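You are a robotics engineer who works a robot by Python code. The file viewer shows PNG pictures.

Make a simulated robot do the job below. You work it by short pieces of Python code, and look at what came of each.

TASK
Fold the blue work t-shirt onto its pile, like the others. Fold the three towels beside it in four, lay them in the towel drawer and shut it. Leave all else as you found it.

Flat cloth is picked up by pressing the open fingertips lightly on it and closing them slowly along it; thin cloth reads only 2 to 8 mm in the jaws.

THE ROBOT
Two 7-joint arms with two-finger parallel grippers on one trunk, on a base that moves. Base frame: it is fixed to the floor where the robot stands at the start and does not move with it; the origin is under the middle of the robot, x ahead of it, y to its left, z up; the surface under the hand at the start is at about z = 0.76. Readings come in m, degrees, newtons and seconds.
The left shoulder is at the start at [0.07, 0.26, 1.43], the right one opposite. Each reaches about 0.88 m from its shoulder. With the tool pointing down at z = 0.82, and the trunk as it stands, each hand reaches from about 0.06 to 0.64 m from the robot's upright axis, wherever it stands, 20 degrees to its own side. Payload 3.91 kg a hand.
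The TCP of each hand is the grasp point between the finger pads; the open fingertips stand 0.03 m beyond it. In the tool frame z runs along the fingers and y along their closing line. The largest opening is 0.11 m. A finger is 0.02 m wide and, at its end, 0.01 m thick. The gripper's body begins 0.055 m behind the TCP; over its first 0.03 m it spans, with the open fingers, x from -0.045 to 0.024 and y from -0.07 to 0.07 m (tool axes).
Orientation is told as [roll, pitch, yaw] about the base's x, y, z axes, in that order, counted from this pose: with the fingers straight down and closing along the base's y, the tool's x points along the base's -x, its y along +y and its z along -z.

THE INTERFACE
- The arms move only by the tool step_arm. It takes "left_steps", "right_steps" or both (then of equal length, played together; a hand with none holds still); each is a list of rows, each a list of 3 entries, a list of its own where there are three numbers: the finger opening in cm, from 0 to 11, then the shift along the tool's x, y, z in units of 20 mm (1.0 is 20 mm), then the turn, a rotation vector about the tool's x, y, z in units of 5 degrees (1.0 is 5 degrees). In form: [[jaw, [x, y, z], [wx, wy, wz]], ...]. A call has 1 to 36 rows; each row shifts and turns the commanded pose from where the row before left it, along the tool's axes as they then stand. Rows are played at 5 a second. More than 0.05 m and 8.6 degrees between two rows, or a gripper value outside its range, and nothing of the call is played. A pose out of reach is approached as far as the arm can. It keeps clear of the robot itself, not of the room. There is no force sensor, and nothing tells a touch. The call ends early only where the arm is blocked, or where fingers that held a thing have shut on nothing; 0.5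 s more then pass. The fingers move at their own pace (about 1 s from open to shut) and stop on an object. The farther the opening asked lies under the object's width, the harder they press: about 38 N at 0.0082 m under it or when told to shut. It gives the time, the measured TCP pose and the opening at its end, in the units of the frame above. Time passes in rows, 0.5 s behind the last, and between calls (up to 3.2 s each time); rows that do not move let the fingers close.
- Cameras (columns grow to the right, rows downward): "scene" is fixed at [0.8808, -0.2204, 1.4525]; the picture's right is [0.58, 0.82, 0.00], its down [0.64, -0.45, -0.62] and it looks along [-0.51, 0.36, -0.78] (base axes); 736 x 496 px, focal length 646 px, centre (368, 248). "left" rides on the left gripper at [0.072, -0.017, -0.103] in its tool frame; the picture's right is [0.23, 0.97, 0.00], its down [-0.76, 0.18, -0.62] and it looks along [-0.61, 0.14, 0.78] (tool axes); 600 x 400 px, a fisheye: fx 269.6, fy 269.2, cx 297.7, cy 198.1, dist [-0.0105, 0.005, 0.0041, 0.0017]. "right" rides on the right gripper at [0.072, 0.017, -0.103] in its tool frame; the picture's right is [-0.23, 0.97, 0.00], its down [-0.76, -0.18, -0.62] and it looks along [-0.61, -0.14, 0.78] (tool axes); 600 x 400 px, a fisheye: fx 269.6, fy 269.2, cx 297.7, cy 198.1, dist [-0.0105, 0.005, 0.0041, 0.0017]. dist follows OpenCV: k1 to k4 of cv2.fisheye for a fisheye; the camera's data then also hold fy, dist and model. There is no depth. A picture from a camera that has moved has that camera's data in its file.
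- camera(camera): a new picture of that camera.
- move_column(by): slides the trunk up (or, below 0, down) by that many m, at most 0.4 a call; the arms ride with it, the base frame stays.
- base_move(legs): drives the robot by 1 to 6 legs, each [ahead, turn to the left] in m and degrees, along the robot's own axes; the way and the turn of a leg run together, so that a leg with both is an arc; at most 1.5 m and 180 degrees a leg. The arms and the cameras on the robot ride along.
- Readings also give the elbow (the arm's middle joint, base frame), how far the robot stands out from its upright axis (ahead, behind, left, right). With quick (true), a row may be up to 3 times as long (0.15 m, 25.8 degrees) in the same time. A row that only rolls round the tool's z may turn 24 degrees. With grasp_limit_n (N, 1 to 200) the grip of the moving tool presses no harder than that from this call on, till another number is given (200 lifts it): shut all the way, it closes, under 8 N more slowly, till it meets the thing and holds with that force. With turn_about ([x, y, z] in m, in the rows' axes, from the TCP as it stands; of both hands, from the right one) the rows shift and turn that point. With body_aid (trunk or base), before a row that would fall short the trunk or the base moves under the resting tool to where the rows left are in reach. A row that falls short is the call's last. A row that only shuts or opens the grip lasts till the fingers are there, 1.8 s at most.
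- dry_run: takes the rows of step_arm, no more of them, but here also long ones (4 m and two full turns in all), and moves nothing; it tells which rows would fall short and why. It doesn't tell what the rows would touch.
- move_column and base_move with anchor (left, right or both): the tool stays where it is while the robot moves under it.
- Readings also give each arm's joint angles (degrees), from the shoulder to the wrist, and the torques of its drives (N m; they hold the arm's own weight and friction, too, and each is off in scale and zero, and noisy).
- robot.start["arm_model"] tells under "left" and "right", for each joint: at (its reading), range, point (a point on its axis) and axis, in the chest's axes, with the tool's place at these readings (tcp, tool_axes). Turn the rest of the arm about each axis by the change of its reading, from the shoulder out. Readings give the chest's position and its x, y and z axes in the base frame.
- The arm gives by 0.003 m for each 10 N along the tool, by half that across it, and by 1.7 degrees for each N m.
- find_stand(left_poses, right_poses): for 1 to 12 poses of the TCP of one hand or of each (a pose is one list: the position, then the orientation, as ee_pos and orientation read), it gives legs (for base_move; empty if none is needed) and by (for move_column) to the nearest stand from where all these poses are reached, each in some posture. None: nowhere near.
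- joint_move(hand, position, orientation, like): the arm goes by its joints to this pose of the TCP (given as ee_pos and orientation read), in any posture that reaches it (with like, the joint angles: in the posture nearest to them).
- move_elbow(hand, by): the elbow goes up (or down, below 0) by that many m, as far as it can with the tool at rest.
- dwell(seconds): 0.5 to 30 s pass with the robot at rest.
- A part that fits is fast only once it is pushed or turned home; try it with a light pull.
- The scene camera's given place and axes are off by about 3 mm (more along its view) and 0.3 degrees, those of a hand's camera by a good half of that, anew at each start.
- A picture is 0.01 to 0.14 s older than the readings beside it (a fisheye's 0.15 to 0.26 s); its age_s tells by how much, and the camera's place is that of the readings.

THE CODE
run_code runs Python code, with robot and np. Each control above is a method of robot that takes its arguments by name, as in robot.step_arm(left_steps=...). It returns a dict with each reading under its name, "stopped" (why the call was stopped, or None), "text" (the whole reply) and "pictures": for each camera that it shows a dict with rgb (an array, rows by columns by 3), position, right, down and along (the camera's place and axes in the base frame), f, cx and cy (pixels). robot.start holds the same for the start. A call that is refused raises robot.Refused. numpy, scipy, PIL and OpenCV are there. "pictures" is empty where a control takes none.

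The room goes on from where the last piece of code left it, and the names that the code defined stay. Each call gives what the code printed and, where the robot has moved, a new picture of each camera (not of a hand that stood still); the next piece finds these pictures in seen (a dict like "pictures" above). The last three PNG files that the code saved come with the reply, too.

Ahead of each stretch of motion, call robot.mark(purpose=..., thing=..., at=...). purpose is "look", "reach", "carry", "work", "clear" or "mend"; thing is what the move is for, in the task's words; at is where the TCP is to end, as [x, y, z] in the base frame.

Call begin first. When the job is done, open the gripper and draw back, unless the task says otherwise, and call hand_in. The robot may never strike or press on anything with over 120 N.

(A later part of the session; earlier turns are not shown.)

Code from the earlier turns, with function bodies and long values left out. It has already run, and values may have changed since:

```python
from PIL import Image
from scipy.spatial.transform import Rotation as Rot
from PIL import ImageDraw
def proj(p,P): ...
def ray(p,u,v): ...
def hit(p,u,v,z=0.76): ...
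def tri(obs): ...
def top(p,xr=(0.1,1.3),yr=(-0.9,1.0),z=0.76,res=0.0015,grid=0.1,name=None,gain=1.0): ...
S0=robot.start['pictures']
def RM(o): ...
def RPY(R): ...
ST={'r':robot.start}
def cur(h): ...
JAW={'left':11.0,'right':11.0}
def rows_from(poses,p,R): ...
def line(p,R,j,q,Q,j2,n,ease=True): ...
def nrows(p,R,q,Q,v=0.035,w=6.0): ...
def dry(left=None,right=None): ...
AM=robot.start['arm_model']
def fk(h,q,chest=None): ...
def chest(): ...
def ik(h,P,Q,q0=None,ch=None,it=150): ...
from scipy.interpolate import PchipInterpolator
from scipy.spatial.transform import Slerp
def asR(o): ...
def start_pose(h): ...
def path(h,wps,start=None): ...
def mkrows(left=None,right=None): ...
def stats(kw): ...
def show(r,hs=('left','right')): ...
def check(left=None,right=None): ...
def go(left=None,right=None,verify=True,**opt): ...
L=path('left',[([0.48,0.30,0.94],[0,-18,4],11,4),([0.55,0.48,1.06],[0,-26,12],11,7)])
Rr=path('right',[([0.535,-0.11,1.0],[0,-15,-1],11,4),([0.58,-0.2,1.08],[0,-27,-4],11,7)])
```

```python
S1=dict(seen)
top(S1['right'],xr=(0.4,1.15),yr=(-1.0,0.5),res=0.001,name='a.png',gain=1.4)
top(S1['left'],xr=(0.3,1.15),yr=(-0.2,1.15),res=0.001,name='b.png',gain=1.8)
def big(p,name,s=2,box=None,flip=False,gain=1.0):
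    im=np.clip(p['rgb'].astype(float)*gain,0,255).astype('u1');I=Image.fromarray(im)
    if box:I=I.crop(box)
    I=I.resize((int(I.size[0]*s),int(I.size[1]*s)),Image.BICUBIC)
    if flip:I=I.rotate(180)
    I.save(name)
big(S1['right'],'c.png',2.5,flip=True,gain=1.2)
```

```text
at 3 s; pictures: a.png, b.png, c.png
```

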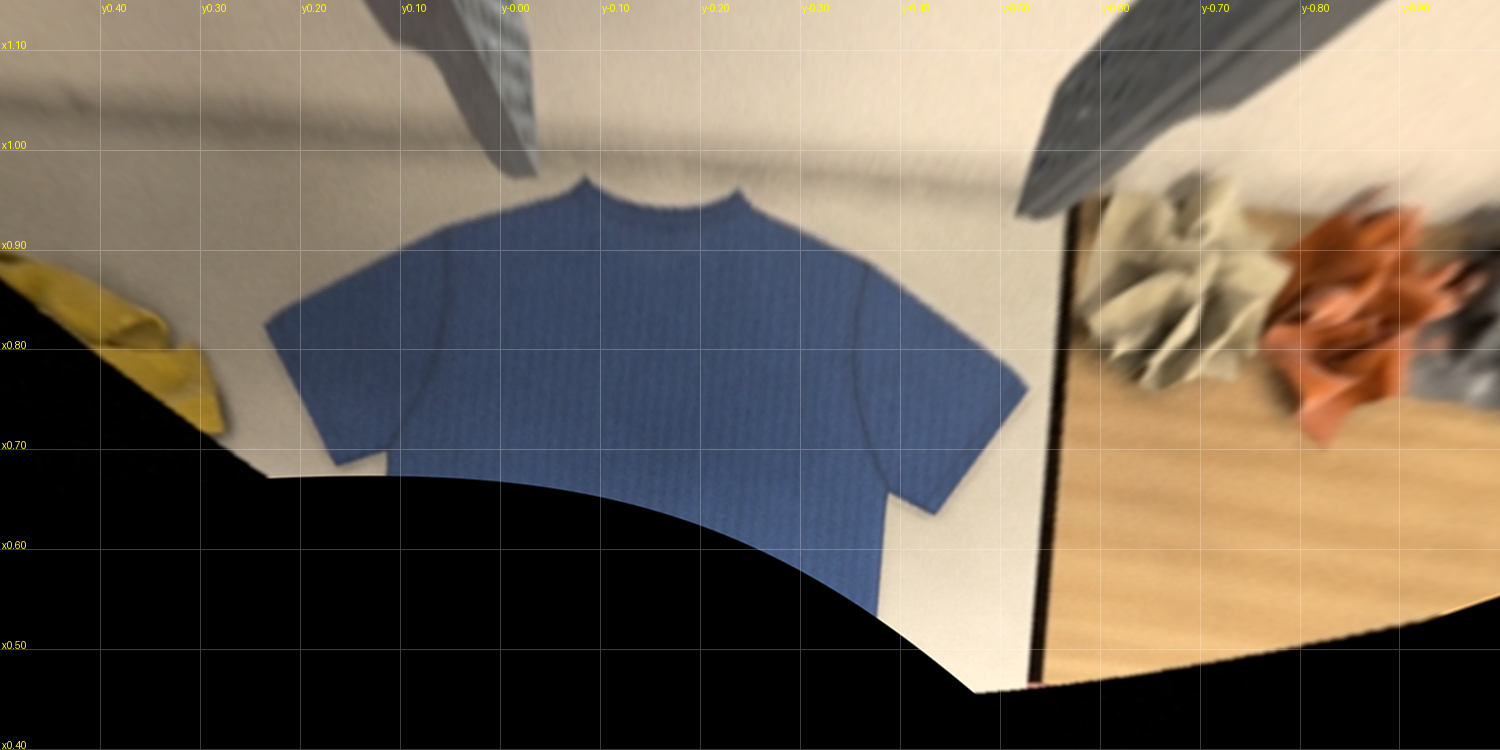

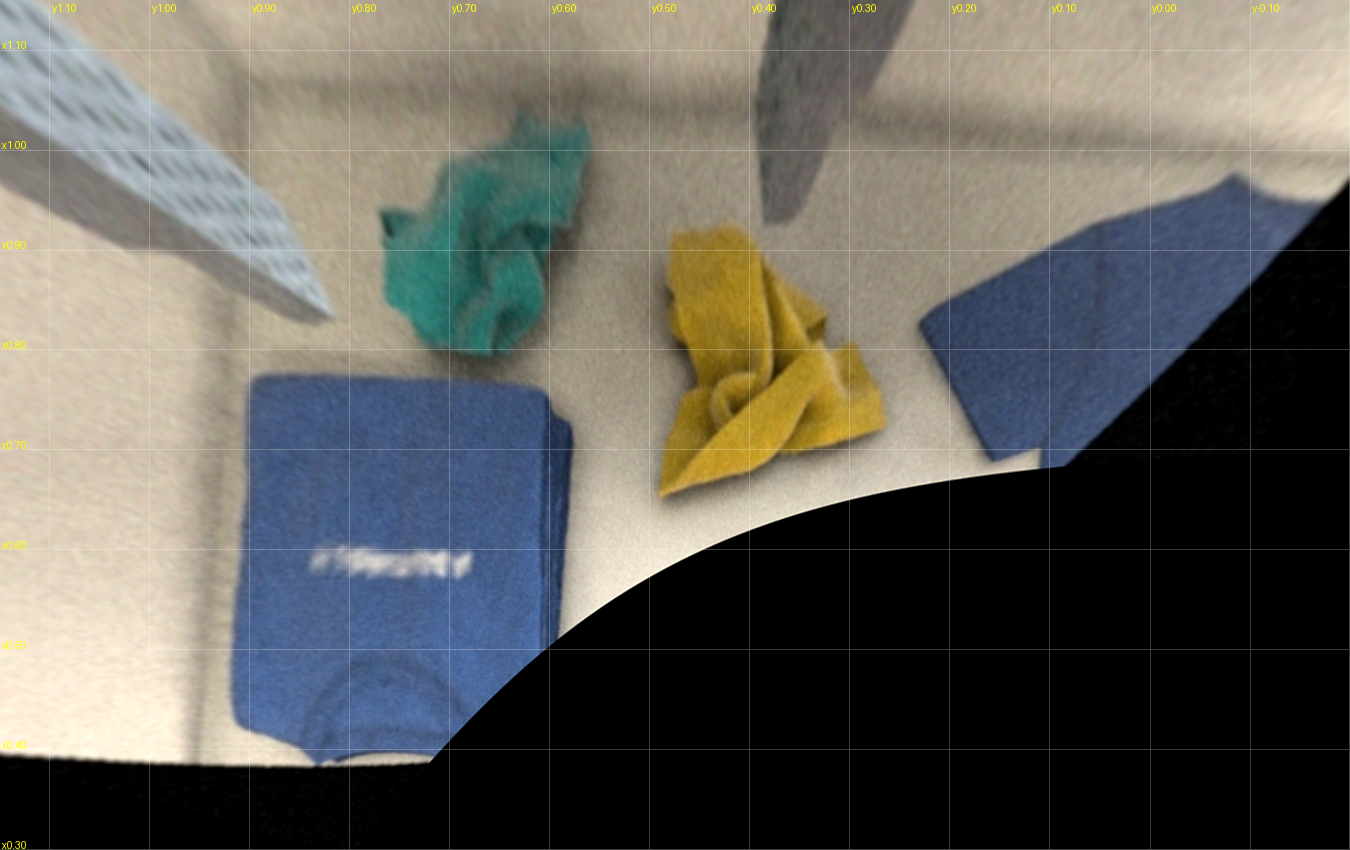

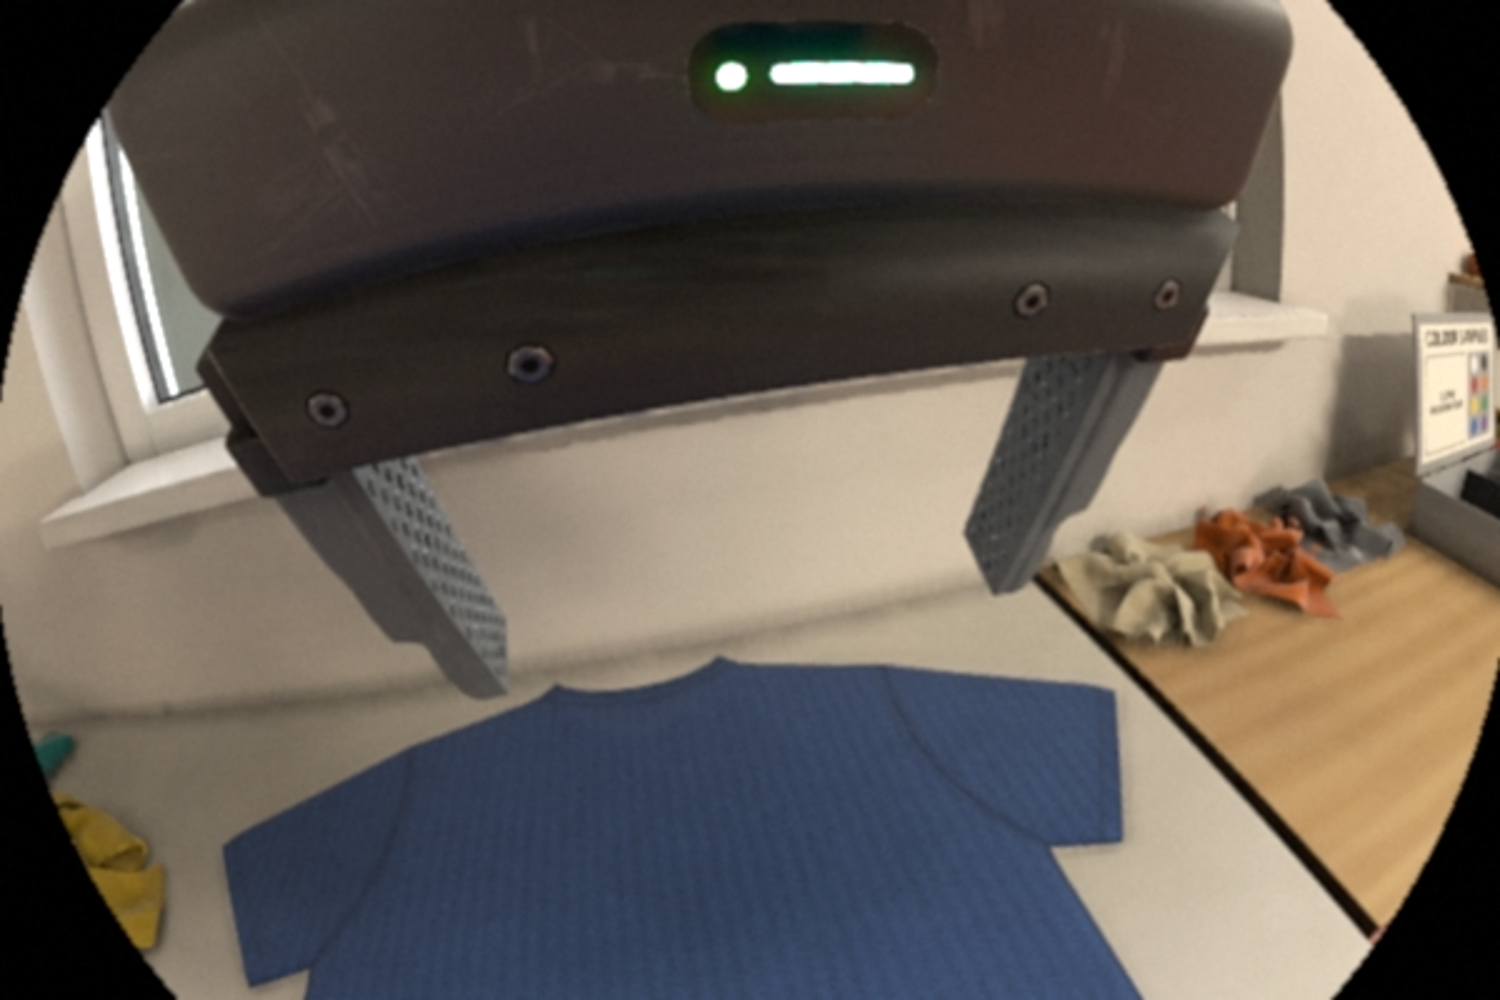

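```python
def tile(items,name,cols=3):
    w=max(i.size[0] for i in items);h=max(i.size[1] for i in items);rows=-(-len(items)//cols)
    O=Image.new('RGB',(w*cols,h*rows))
    for k,i in enumerate(items):O.paste(i,((k%cols)*w,(k//cols)*h))
    O.save(name)
tile([top(S[c],xr=(0.6,0.9),yr=(0.05,0.35),res=0.0006,grid=0.05,gain=1.6) for S,c in((S1,'scene'),(S1,'right'),(S1,'left'),(S0,'right'))],'a.png',2)
tile([top(S[c],xr=(0.3,0.82),yr=(0.5,1.0),z=0.80,res=0.001,grid=0.05,gain=1.9) for S,c in((S0,'scene'),(S0,'left'),(S1,'left'))],'b.png',3)
big(S0['scene'],'c.png',7,box=(590,20,736,210),gain=1.8)
```

```text
at 3 s; pictures: a.png, b.png, c.png
```

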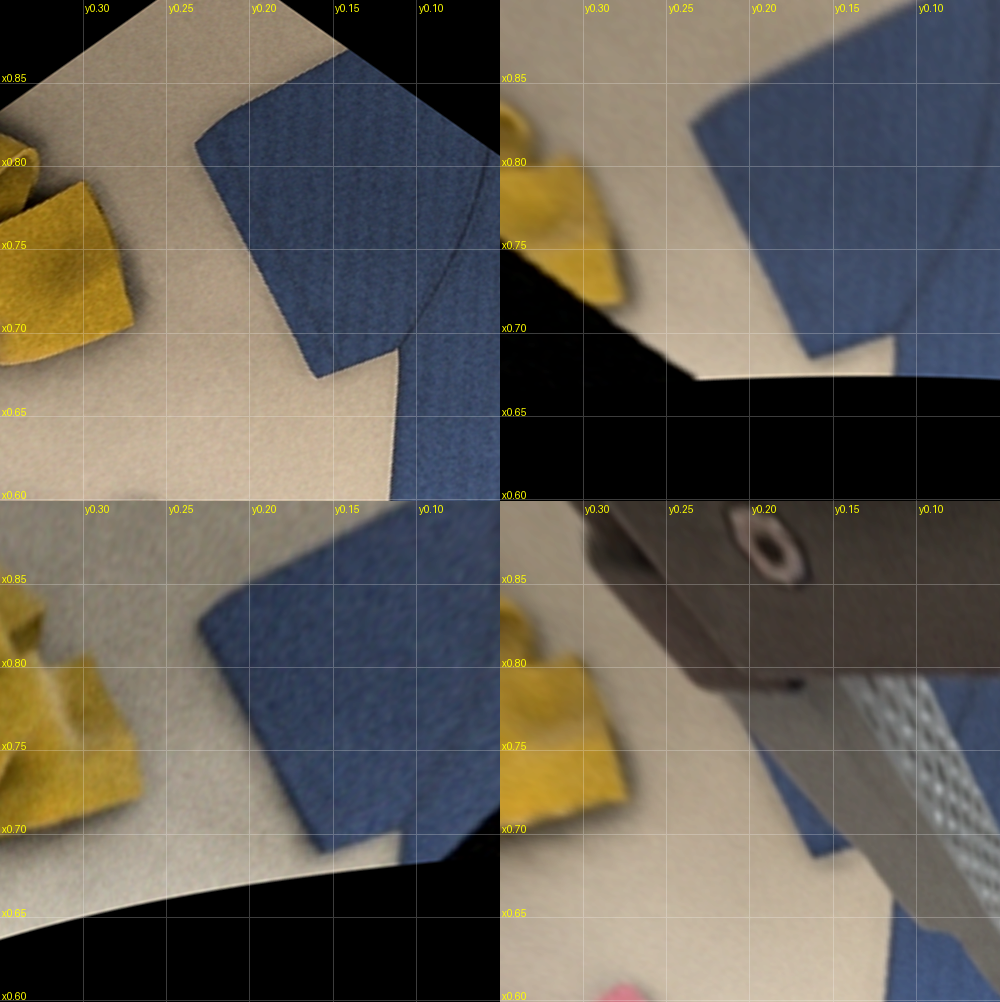

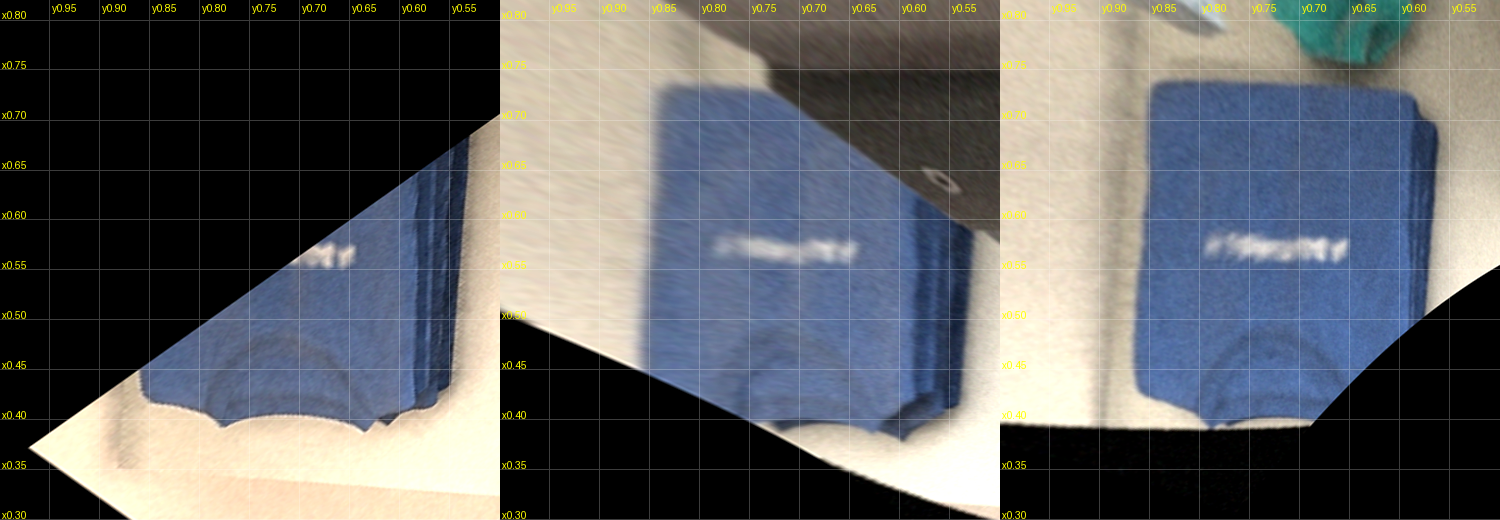

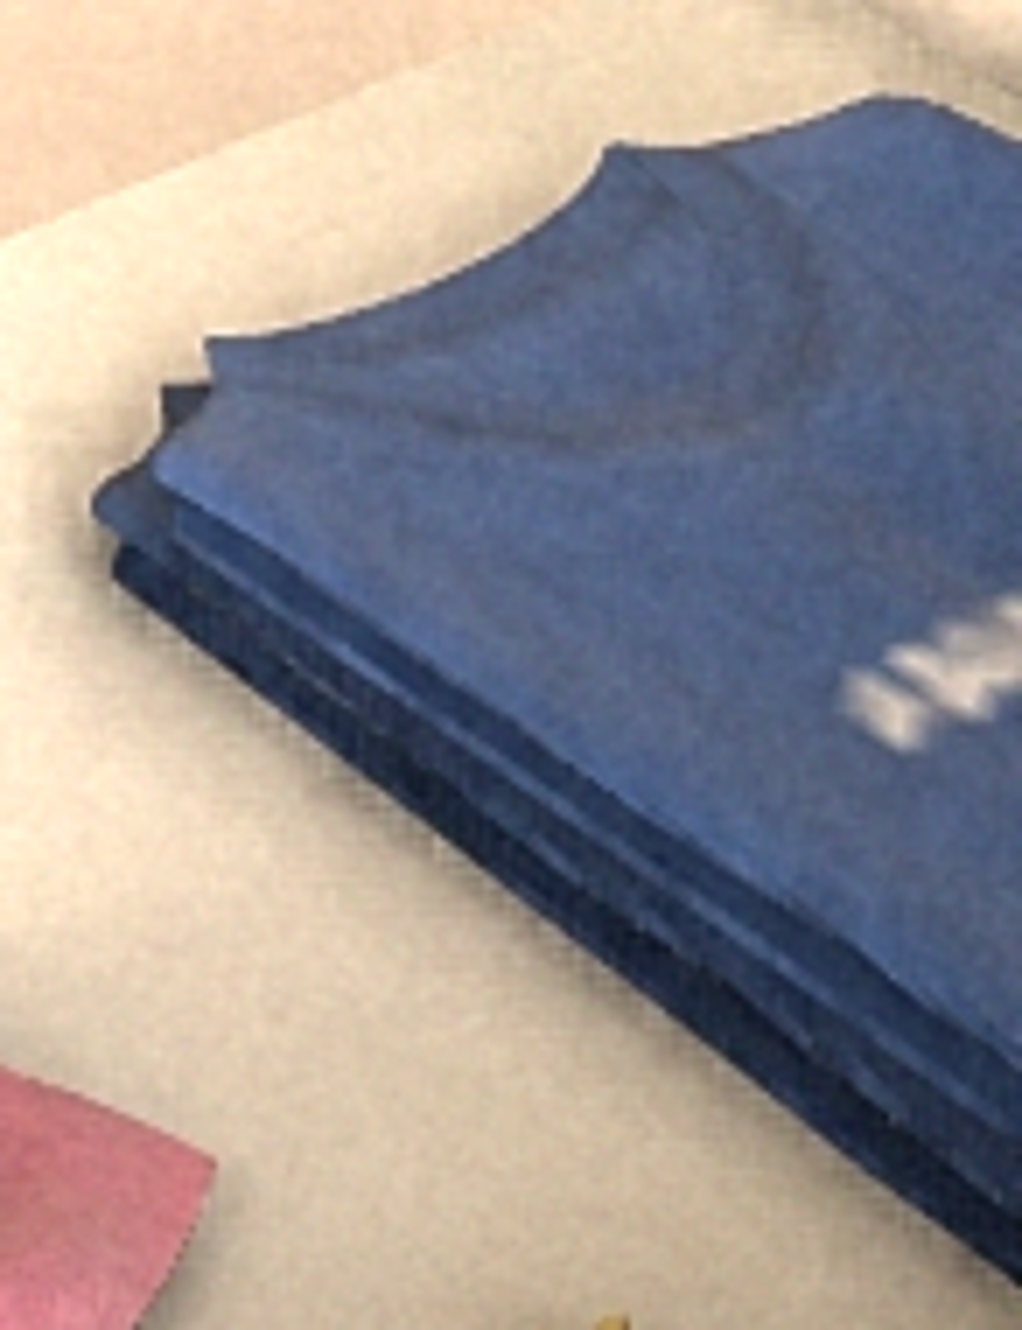

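```python
sc=S1['scene']
big(sc,'a.png',4,box=(60,0,330,260),gain=1.8)
def hitplane(p,u,v,n,c):
    d=ray(p,u,v);o=np.asarray(p['position']);n=np.array(n,float);return o+d*(c-o@n)/(d@n)
for x in(0.0,-0.05,-0.1,-0.15,-0.2):
    print(x,hitplane(S0['scene'],160,228,[1,0,0],x),hitplane(sc,236,198,[1,0,0],x),hitplane(sc,190,2,[1,0,0],x))
big(S0['scene'],'b.png',4,box=(0,0,270,260),gain=1.8)
def topt(obs,z=0.76):
    return tri([(p,)+tuple(float(a) for a in proj(p,[x,y,z])[:2]) for p,x,y in obs])
print(topt([(S1['scene'],0.673,0.160),(S1['right'],0.6845,0.1635),(S1['left'],0.688,0.158),(S0['right'],0.686,0.161)]))
print(topt([(S1['right'],0.6845,0.1635),(S1['left'],0.688,0.158),(S0['right'],0.686,0.161)]))
print(topt([(S1['right'],0.823,0.235),(S1['left'],0.825,0.231)]))
print(topt([(S1['right'],0.973,-0.086),(S1['left'],0.976,-0.085)]))
```

```text
0.0 [-0.     -0.0857  0.5065] [0.     0.075  0.4906] [0.     0.0752 0.922 ]
-0.05 [-0.05   -0.0781  0.4528] [-0.05    0.0917  0.436 ] [-0.05    0.092   0.8919]
-0.1 [-0.1    -0.0704  0.3991] [-0.1     0.1085  0.3814] [-0.1     0.1087  0.8618]
-0.15 [-0.15   -0.0628  0.3454] [-0.15    0.1253  0.3268] [-0.15    0.1255  0.8317]
-0.2 [-0.2    -0.0551  0.2917] [-0.2     0.1421  0.2722] [-0.2     0.1423  0.8015]
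(array([0.6805, 0.1584, 0.7659]), [0.005900053121401598, 0.0006197545912000202, 0.005415007798670847, 0.0019741215532174516])
(array([0.6844, 0.1604, 0.7627]), [0.0015480525912938549, 0.0015093170880250857, 0.0011436750873408468])
(array([0.8213, 0.2327, 0.7627]), [0.0005834574148920284, 0.0005848141852263021])
(array([ 0.9758, -0.0855,  0.759 ]), [0.0008905681524138692, 0.0008913715172642028])
at 3 s; pictures: a.png, b.png
```

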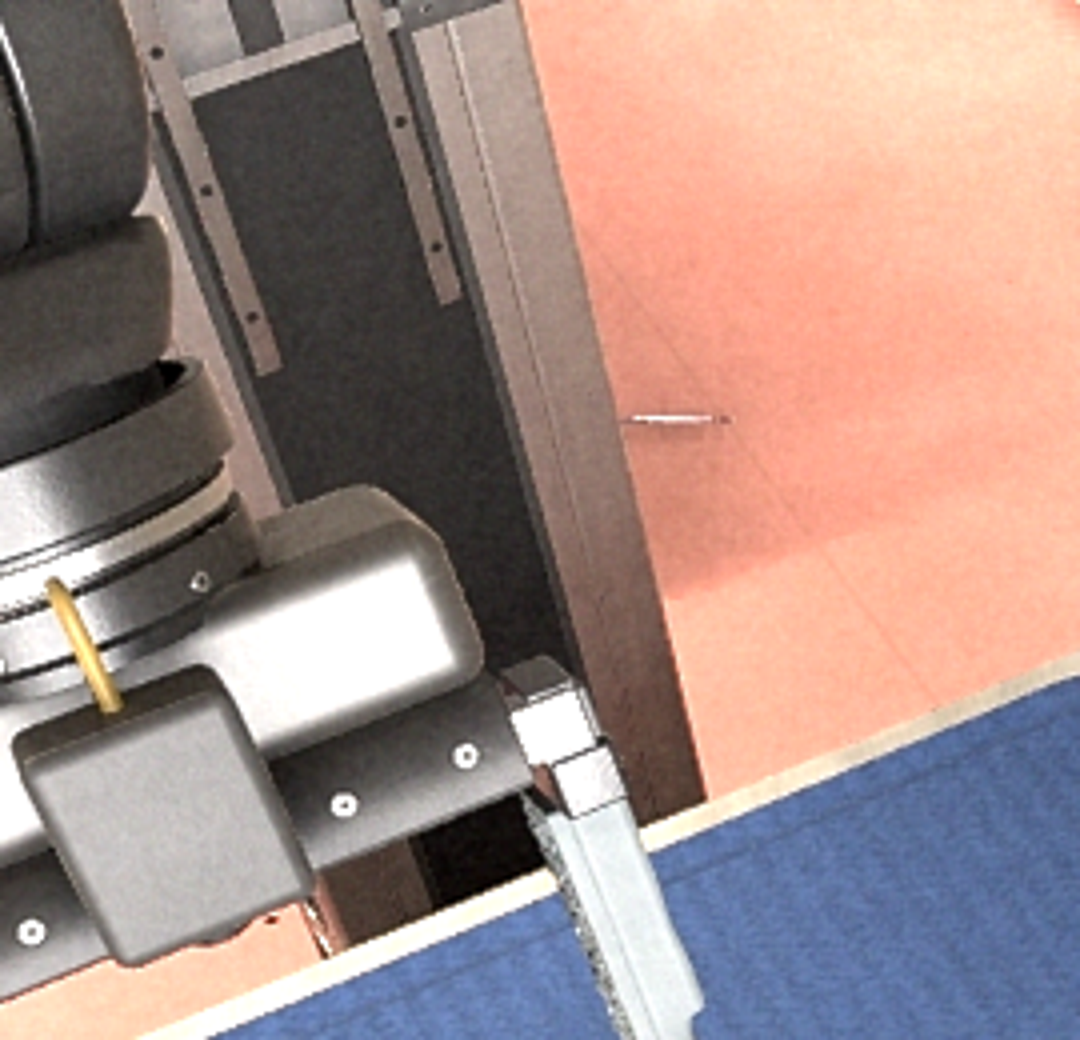

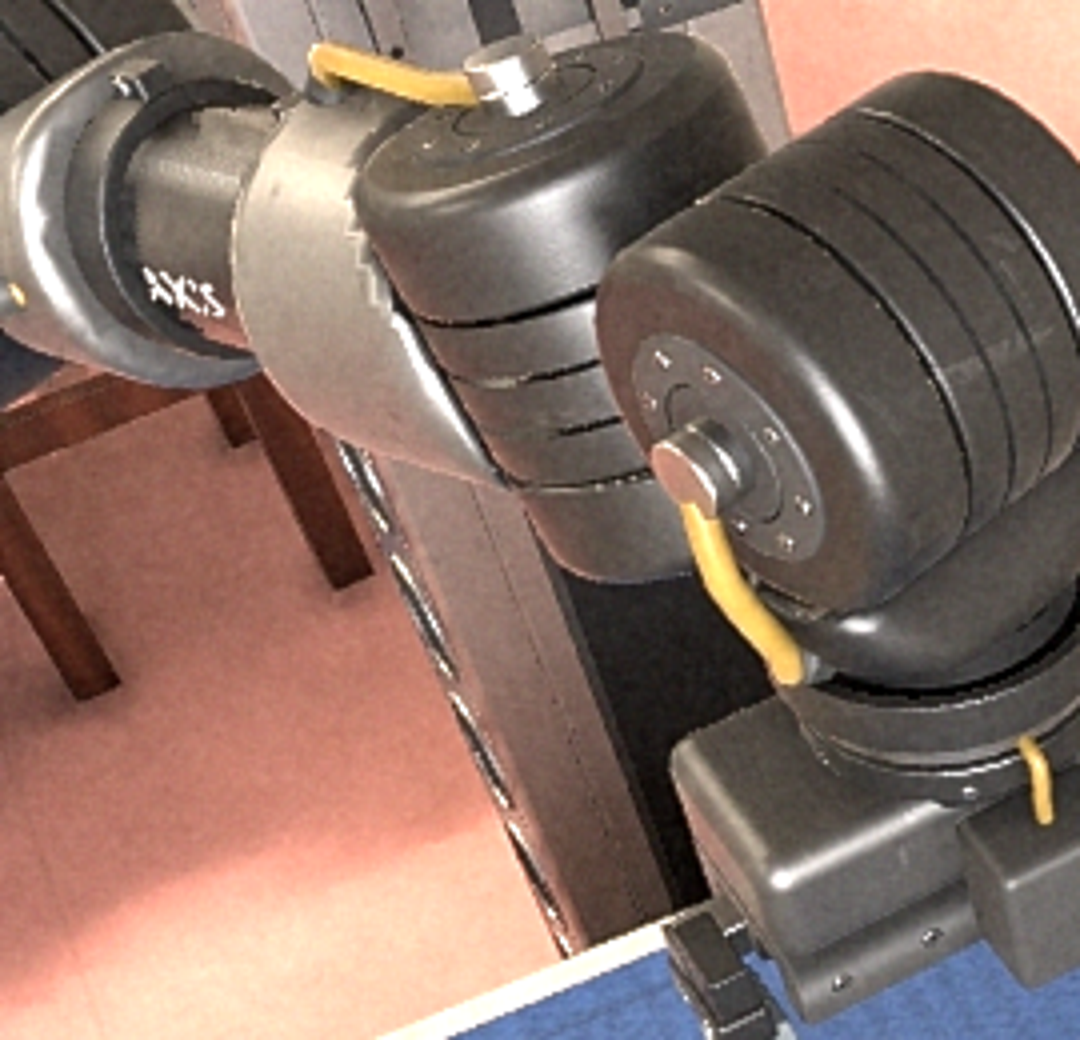

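```python
for tgt,o in(([0.16,-0.50,0.88],[0,-8,-10]),([0.14,-0.46,0.88],[0,-10,-5]),([0.18,-0.55,0.88],[0,-10,0])):
    Rr=path('right',[([0.42,-0.36,0.97],[0,-20,-8],11,7),(tgt,o,11,9)])
    print(ik('right',tgt,RM(o)));check(None,Rr)
```

```text
(array([ -3.4, -11.8,  64.4, 111.5,  43.7, -96.6, -98.3]), 0.0, 0.0, array([ 0.061, -0.21 ,  1.054]))
{'right_steps': (16, np.float64(0.0375), np.float64(1.4))}
every row is in reach
(array([  -5.1,  -16.2,   63.6,  115.6,   58.7,  -97.1, -118. ]), 0.0, 0.0, array([ 0.05 , -0.181,  1.059]))
{'right_steps': (16, np.float64(0.0384), np.float64(1.2))}
every row is in reach
(array([   3.7,   -5.7,   73.2,  104.1,   33. ,  -98. , -106. ]), 0.0, 0.0, array([ 0.103, -0.252,  1.052]))
{'right_steps': (16, np.float64(0.0365), np.float64(1.4))}
every row is in reach
at 3 s; pictures: scene
```

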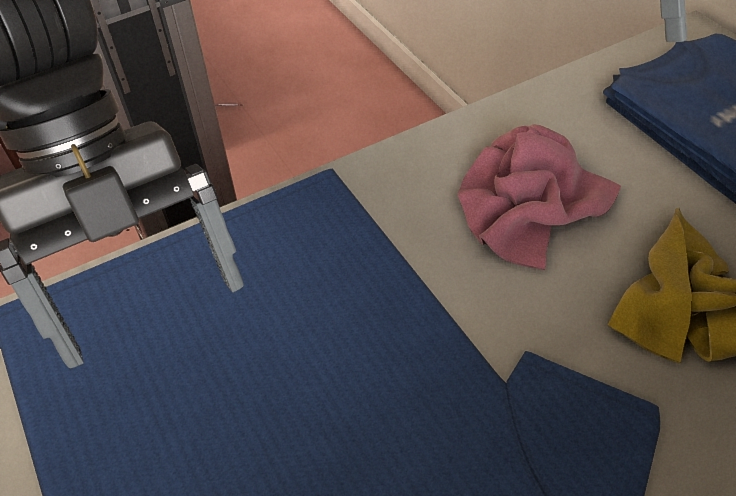

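```python
tgt=[0.14,-0.42,0.88]
Rr=path('right',[([0.40,-0.33,0.96],[0,-18,-4],11,7),(tgt,[0,-4,0],11,8)])
robot.mark(purpose='look',thing='room under the table and the towel drawer',at=tgt)
r=go(None,Rr)
```

```text
right err mm [-0.8 -0.3  1.3]
right [0.1392, -0.4203, 0.8813] [-0.2, -4.2, 0.1] w 0.1098 q [-21.1, -10.9, 35.2, 119.2, 69.2, -96.4, -105.3] elb [-0.042, -0.206, 1.071]
t 7.0 stopped None base [-0.0002, 0.0022, -0.2] chest [-0.0001, -0.0, 1.4299]
at 7 s; pictures: scene, right
```

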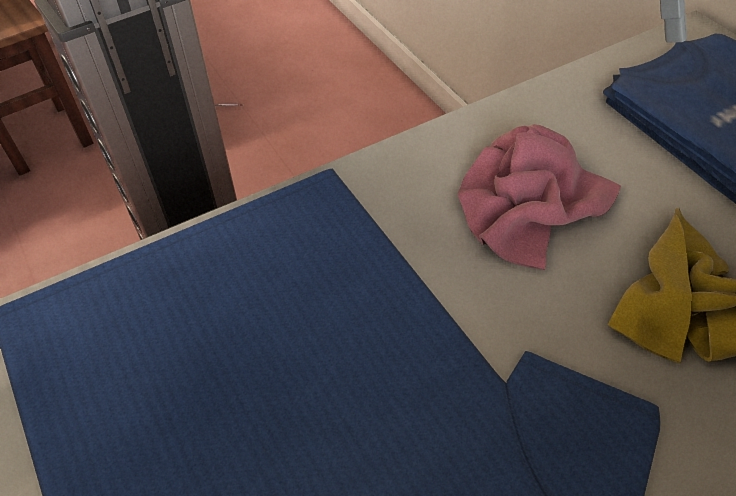

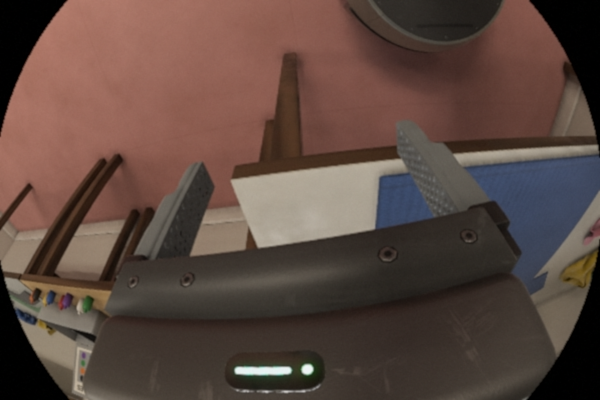

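```python
S2=dict(seen)
big(S2['right'],'a.png',2.6,flip=True,gain=1.5)
top(S2['right'],xr=(-0.2,1.3),yr=(-2.2,1.2),z=0.0,res=0.0025,grid=0.2,name='b.png',gain=1.6)
top(S2['right'],xr=(0.0,1.2),yr=(-1.6,0.6),z=0.76,res=0.0016,grid=0.1,name='c.png',gain=1.4)
```

```text
at 7 s; pictures: a.png, b.png, c.png
```

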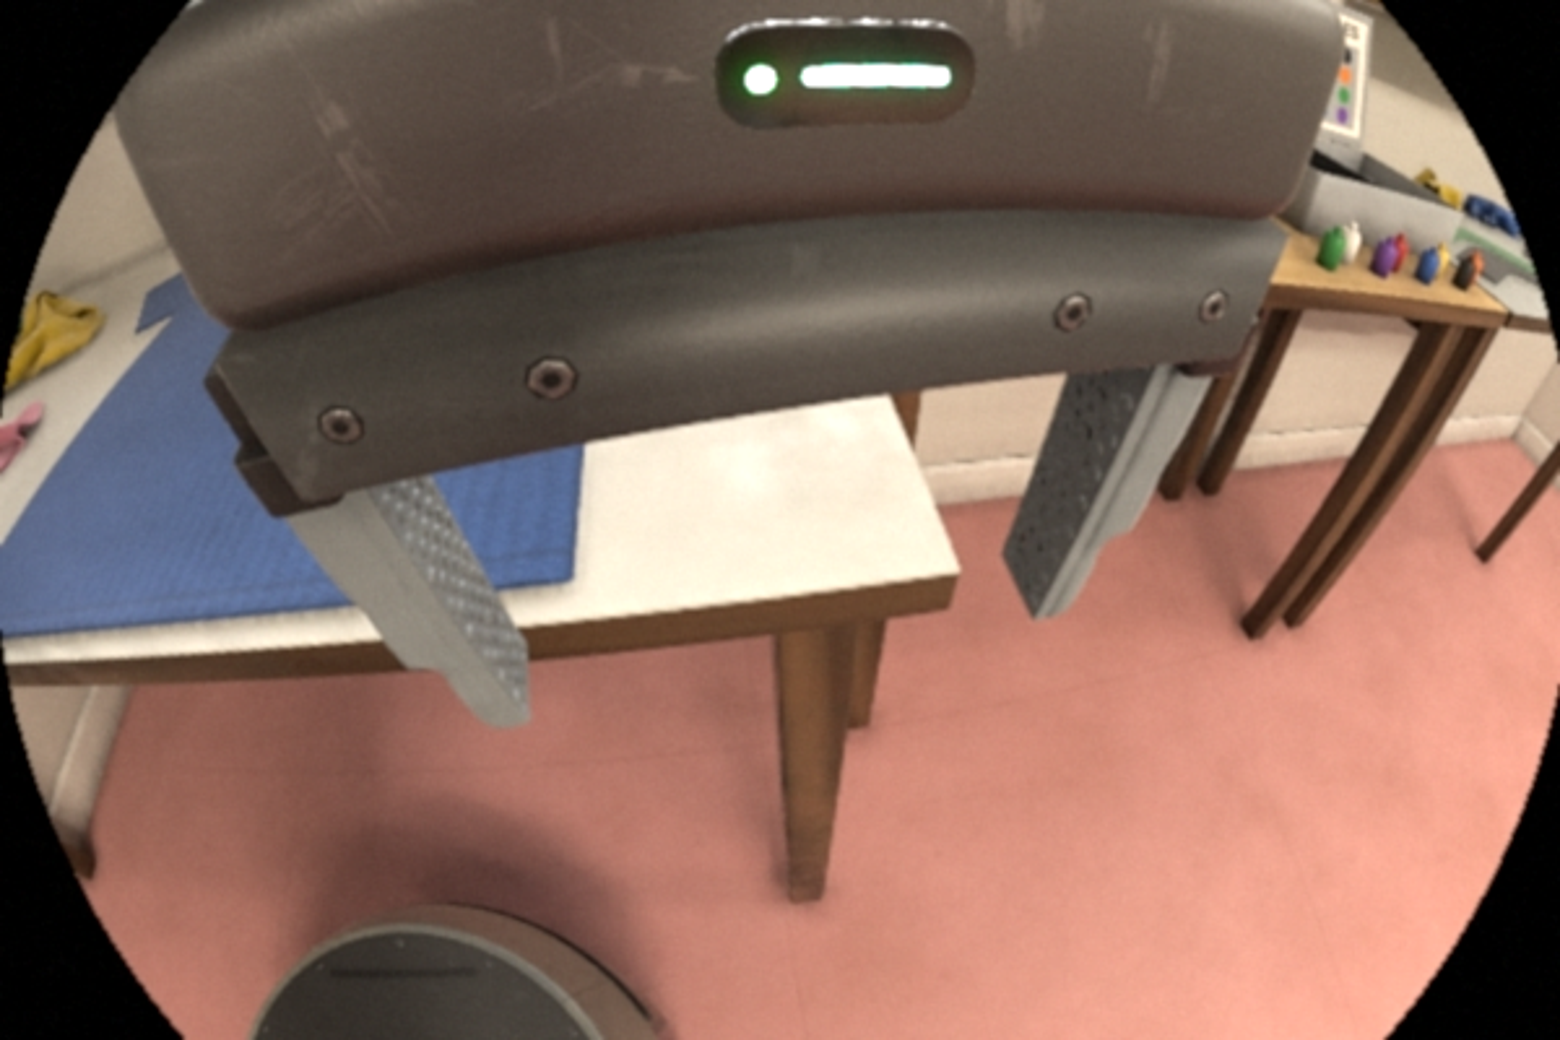

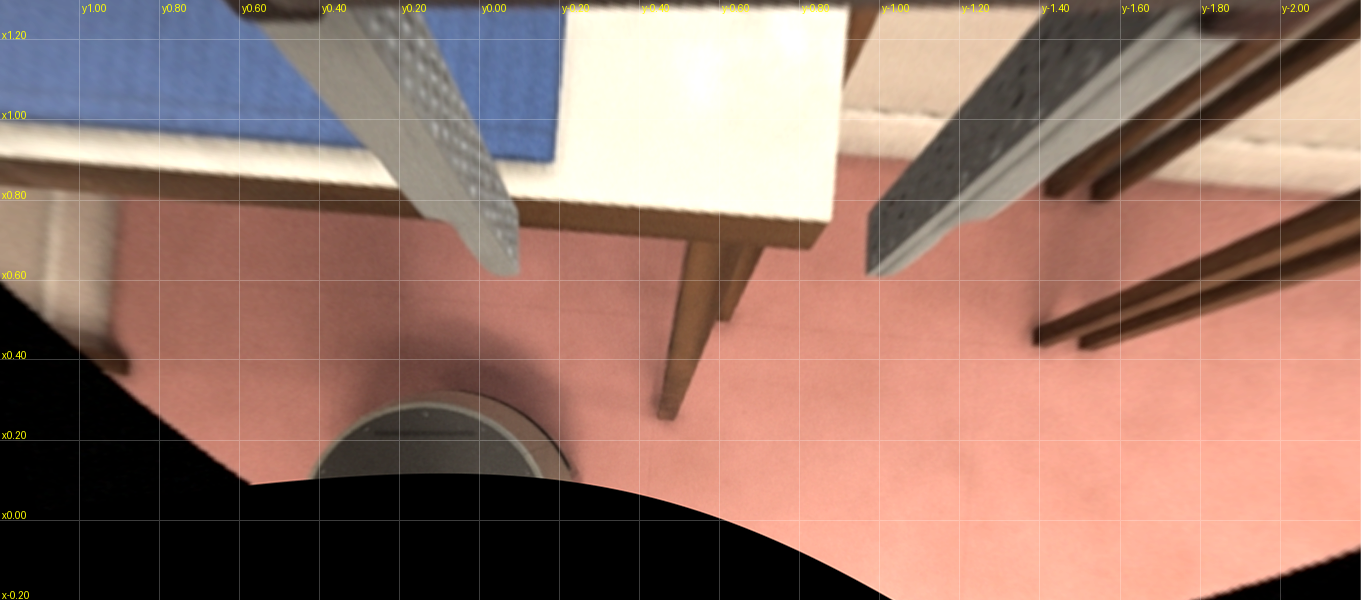

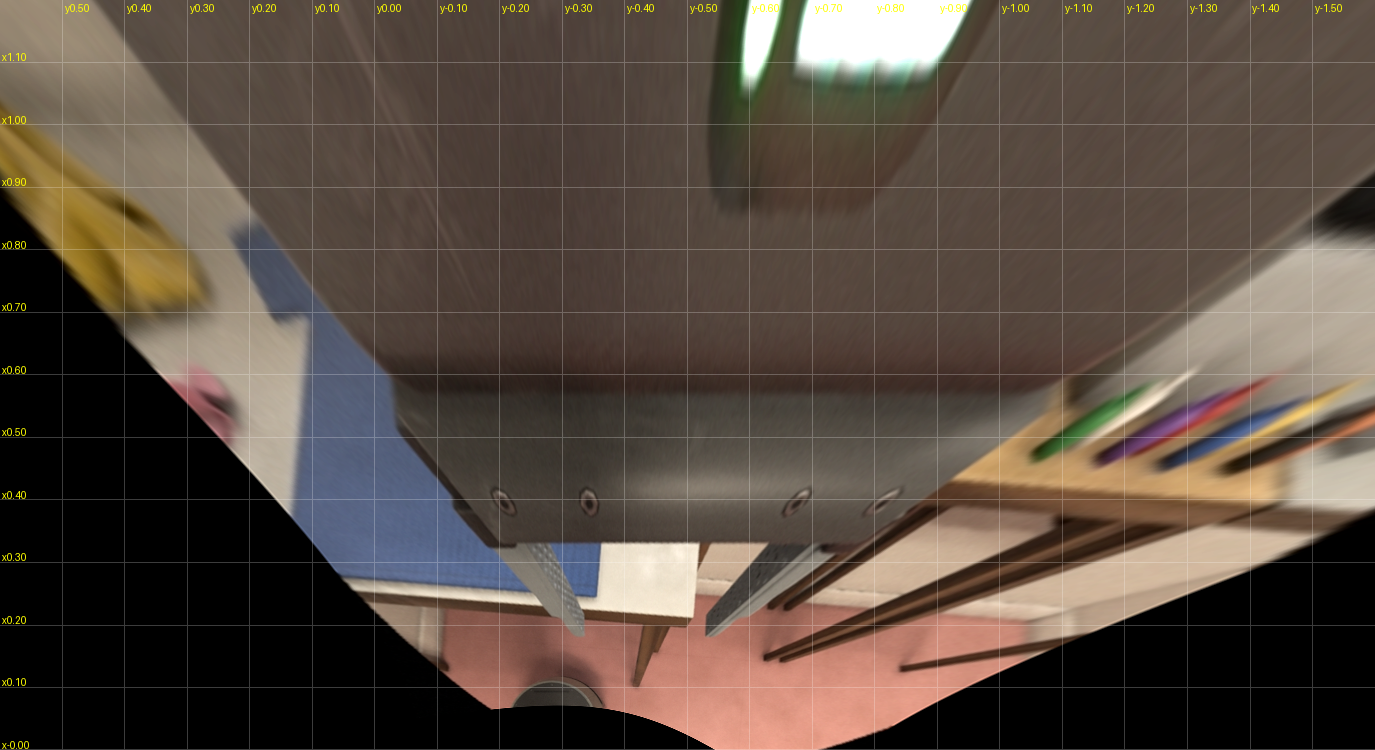

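```python
def tipcorners(pos,o,w):
    R=RM(o);out=[]
    for sgn in(-1,1):
        out.append([np.array(pos)+R@np.array([x,sgn*(w/2+y),0.03]) for x,y in((-.01,0),(.01,0),(.01,.01),(-.01,.01))])
    return np.array(out)
def overlay(p,polys,c,half=25,s=8,gain=1.3):
    u0,v0=int(c[0]-half),int(c[1]-half)
    im=np.clip(p['rgb'].astype(float)*gain,0,255).astype('u1')
    I=Image.fromarray(im).crop((u0,v0,u0+2*half,v0+2*half)).resize((2*half*s,2*half*s),Image.BICUBIC);D=ImageDraw.Draw(I)
    for P in polys:
        u,v,_=proj(p,np.array(P));pts=[((a-u0+.5)*s,(b-v0+.5)*s) for a,b in zip(u,v)]
        D.line(pts+pts[:1],fill=(255,255,0))
    return I
ims=[]
for p,pos,o in((S0['scene'],robot.start['right_ee_pos'],robot.start['right_orientation']),(S0['scene'],robot.start['left_ee_pos'],robot.start['left_orientation']),(S1['scene'],[0.5799,-0.2005,1.0803],[0.2,-27,-4.1])):
    for T in tipcorners(pos,o,0.11):
        u,v,_=proj(p,T.mean(0));ims.append(overlay(p,[T],(u,v)));print(u,v)
tile(ims,'a.png',3)
ims=[]
for p,pos,o in((S0['right'],robot.start['right_ee_pos'],robot.start['right_orientation']),(S0['left'],robot.start['left_ee_pos'],robot.start['left_orientation'])):
    for T in tipcorners(pos,o,0.11):
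        u,v,_=proj(p,T.mean(0));ims.append(overlay(p,[T],(u,v),half=35,s=7))
tile(ims,'b.png',2)
```

```text
206.88724730573892 301.55765116783135
315.6362843146011 243.86168297939693
433.48956232233263 168.22553742208066
503.5838897075108 131.54590239254037
76.2393074998007 362.8589960900725
236.08708110474188 288.4105093250888
at 7 s; pictures: a.png, b.png
```

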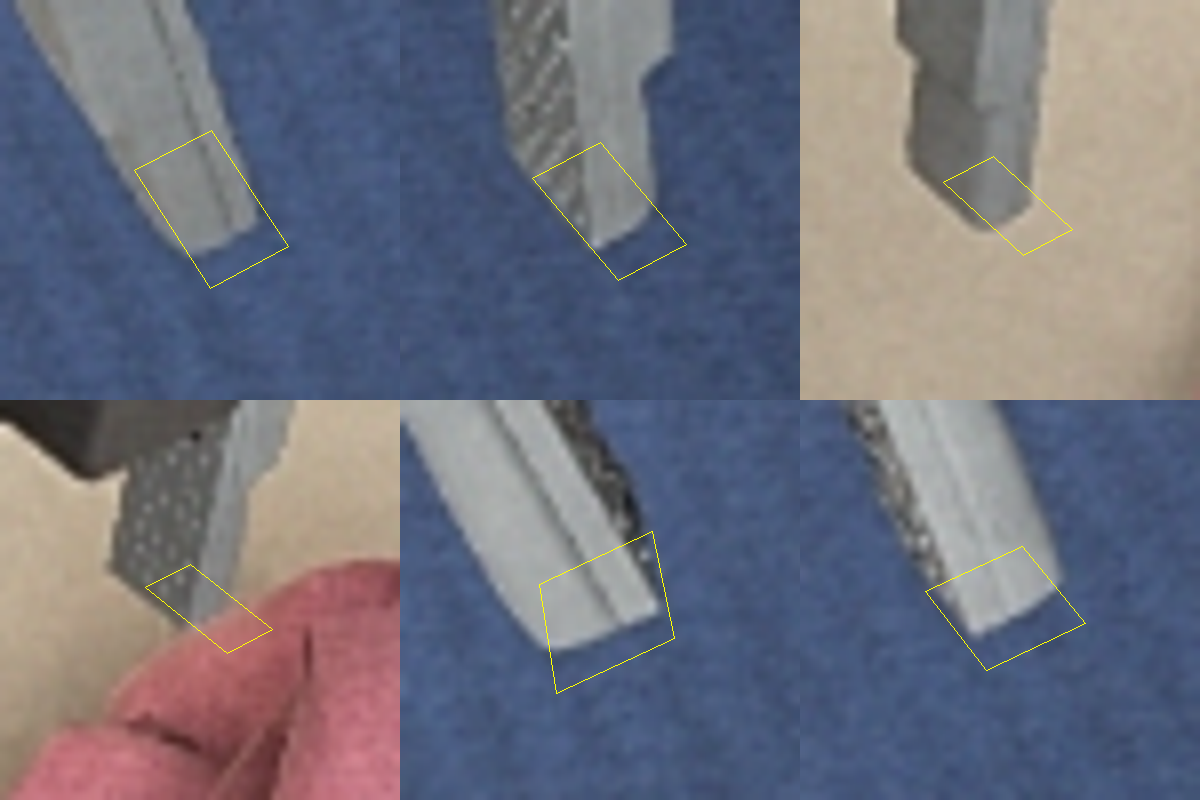

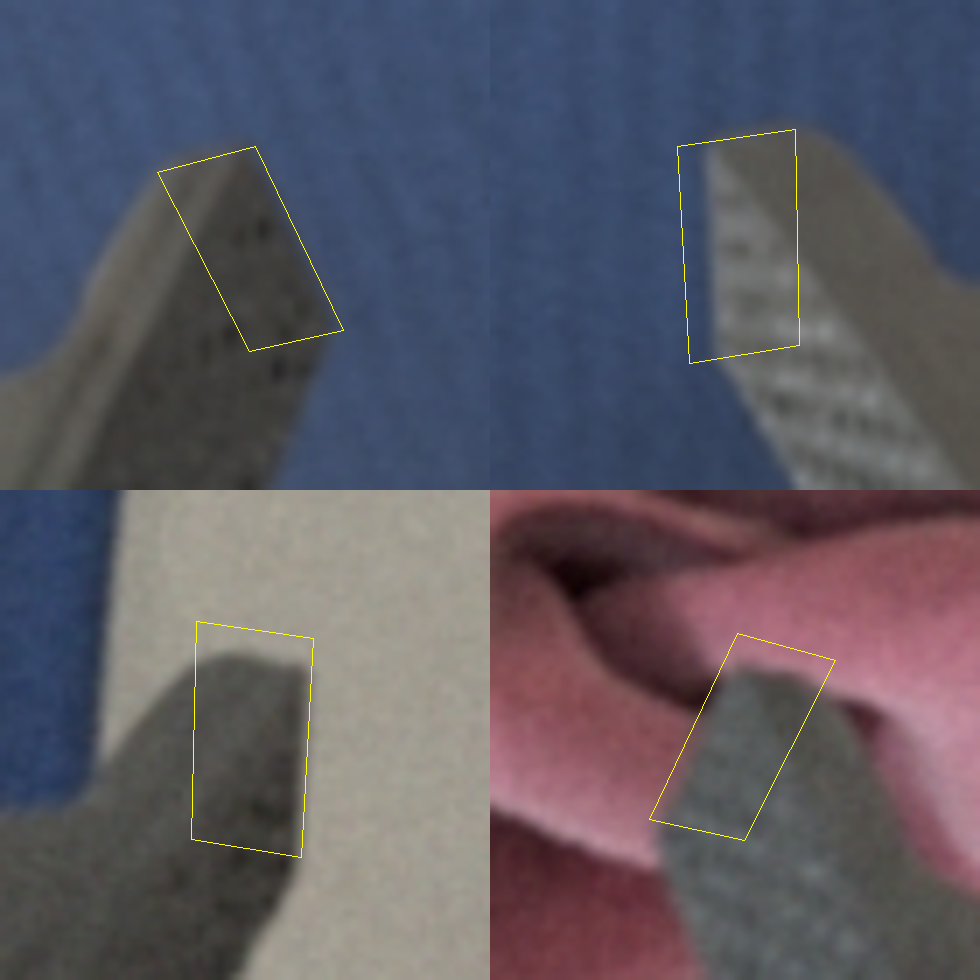

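```python
from scipy.optimize import least_squares
sc0=S0['scene']
Ts=[T for pos,o in((robot.start['right_ee_pos'],robot.start['right_orientation']),(robot.start['left_ee_pos'],robot.start['left_orientation']),([0.5799,-0.2005,1.0803],[0.2,-27,-4.1])) for T in tipcorners(pos,o,0.11)]
off=[(-2.8,-3.8),(-2.8,-4),(-5.1,-2.7),(-4.6,-2.9),(-1.4,-4.5),(-1.4,-4.2)]
obs=[(T.mean(0),np.array(proj(sc0,T.mean(0))[:2])+o,0.8) for T,o in zip(Ts,off)]
obs.append((np.array([0.683,0.1605,0.763]),np.array(proj(sc0,[0.673,0.160,0.76])[:2]),2.0))
obs.append((np.array([0.821,0.2327,0.763]),np.array(proj(sc0,[0.813,0.233,0.76])[:2]),2.0))
def adj(p,x):
    q=dict(p);R=Rot.from_rotvec(np.radians(x[3:])).as_matrix()
    q['position']=np.asarray(p['position'])+x[:3]
    for k in('right','down','along'):q[k]=R@np.asarray(p[k])
    return q
def f(x):
    q=adj(sc0,x);return np.r_[np.concatenate([(np.array(proj(q,P)[:2])-uv)/s for P,uv,s in obs]),x[:3]/0.004,x[3:]/0.3]
sol=least_squares(f,np.zeros(6));SCX=sol.x;print(SCX,f(SCX).round(1))
def SC(p=None): return adj(p if p is not None else seen['scene'],SCX)
top(SC(S2['scene']),xr=(0.2,0.95),yr=(-0.42,0.95),z=0.763,res=0.001,grid=0.05,name='a.png',gain=1.5)
```

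```text
[ 0.0017 -0.0035  0.0017  0.179  -0.3445 -0.3319] [ 0.2 -0.  -0.5  0.6  1.1 -0.3 -0.1  0.2  0.2 -0.1 -0.8 -0.1  0.9  0.2  0.1 -0.4  0.4 -0.9  0.4  0.6 -1.1 -1.1]
at 7 s; pictures: a.png
```

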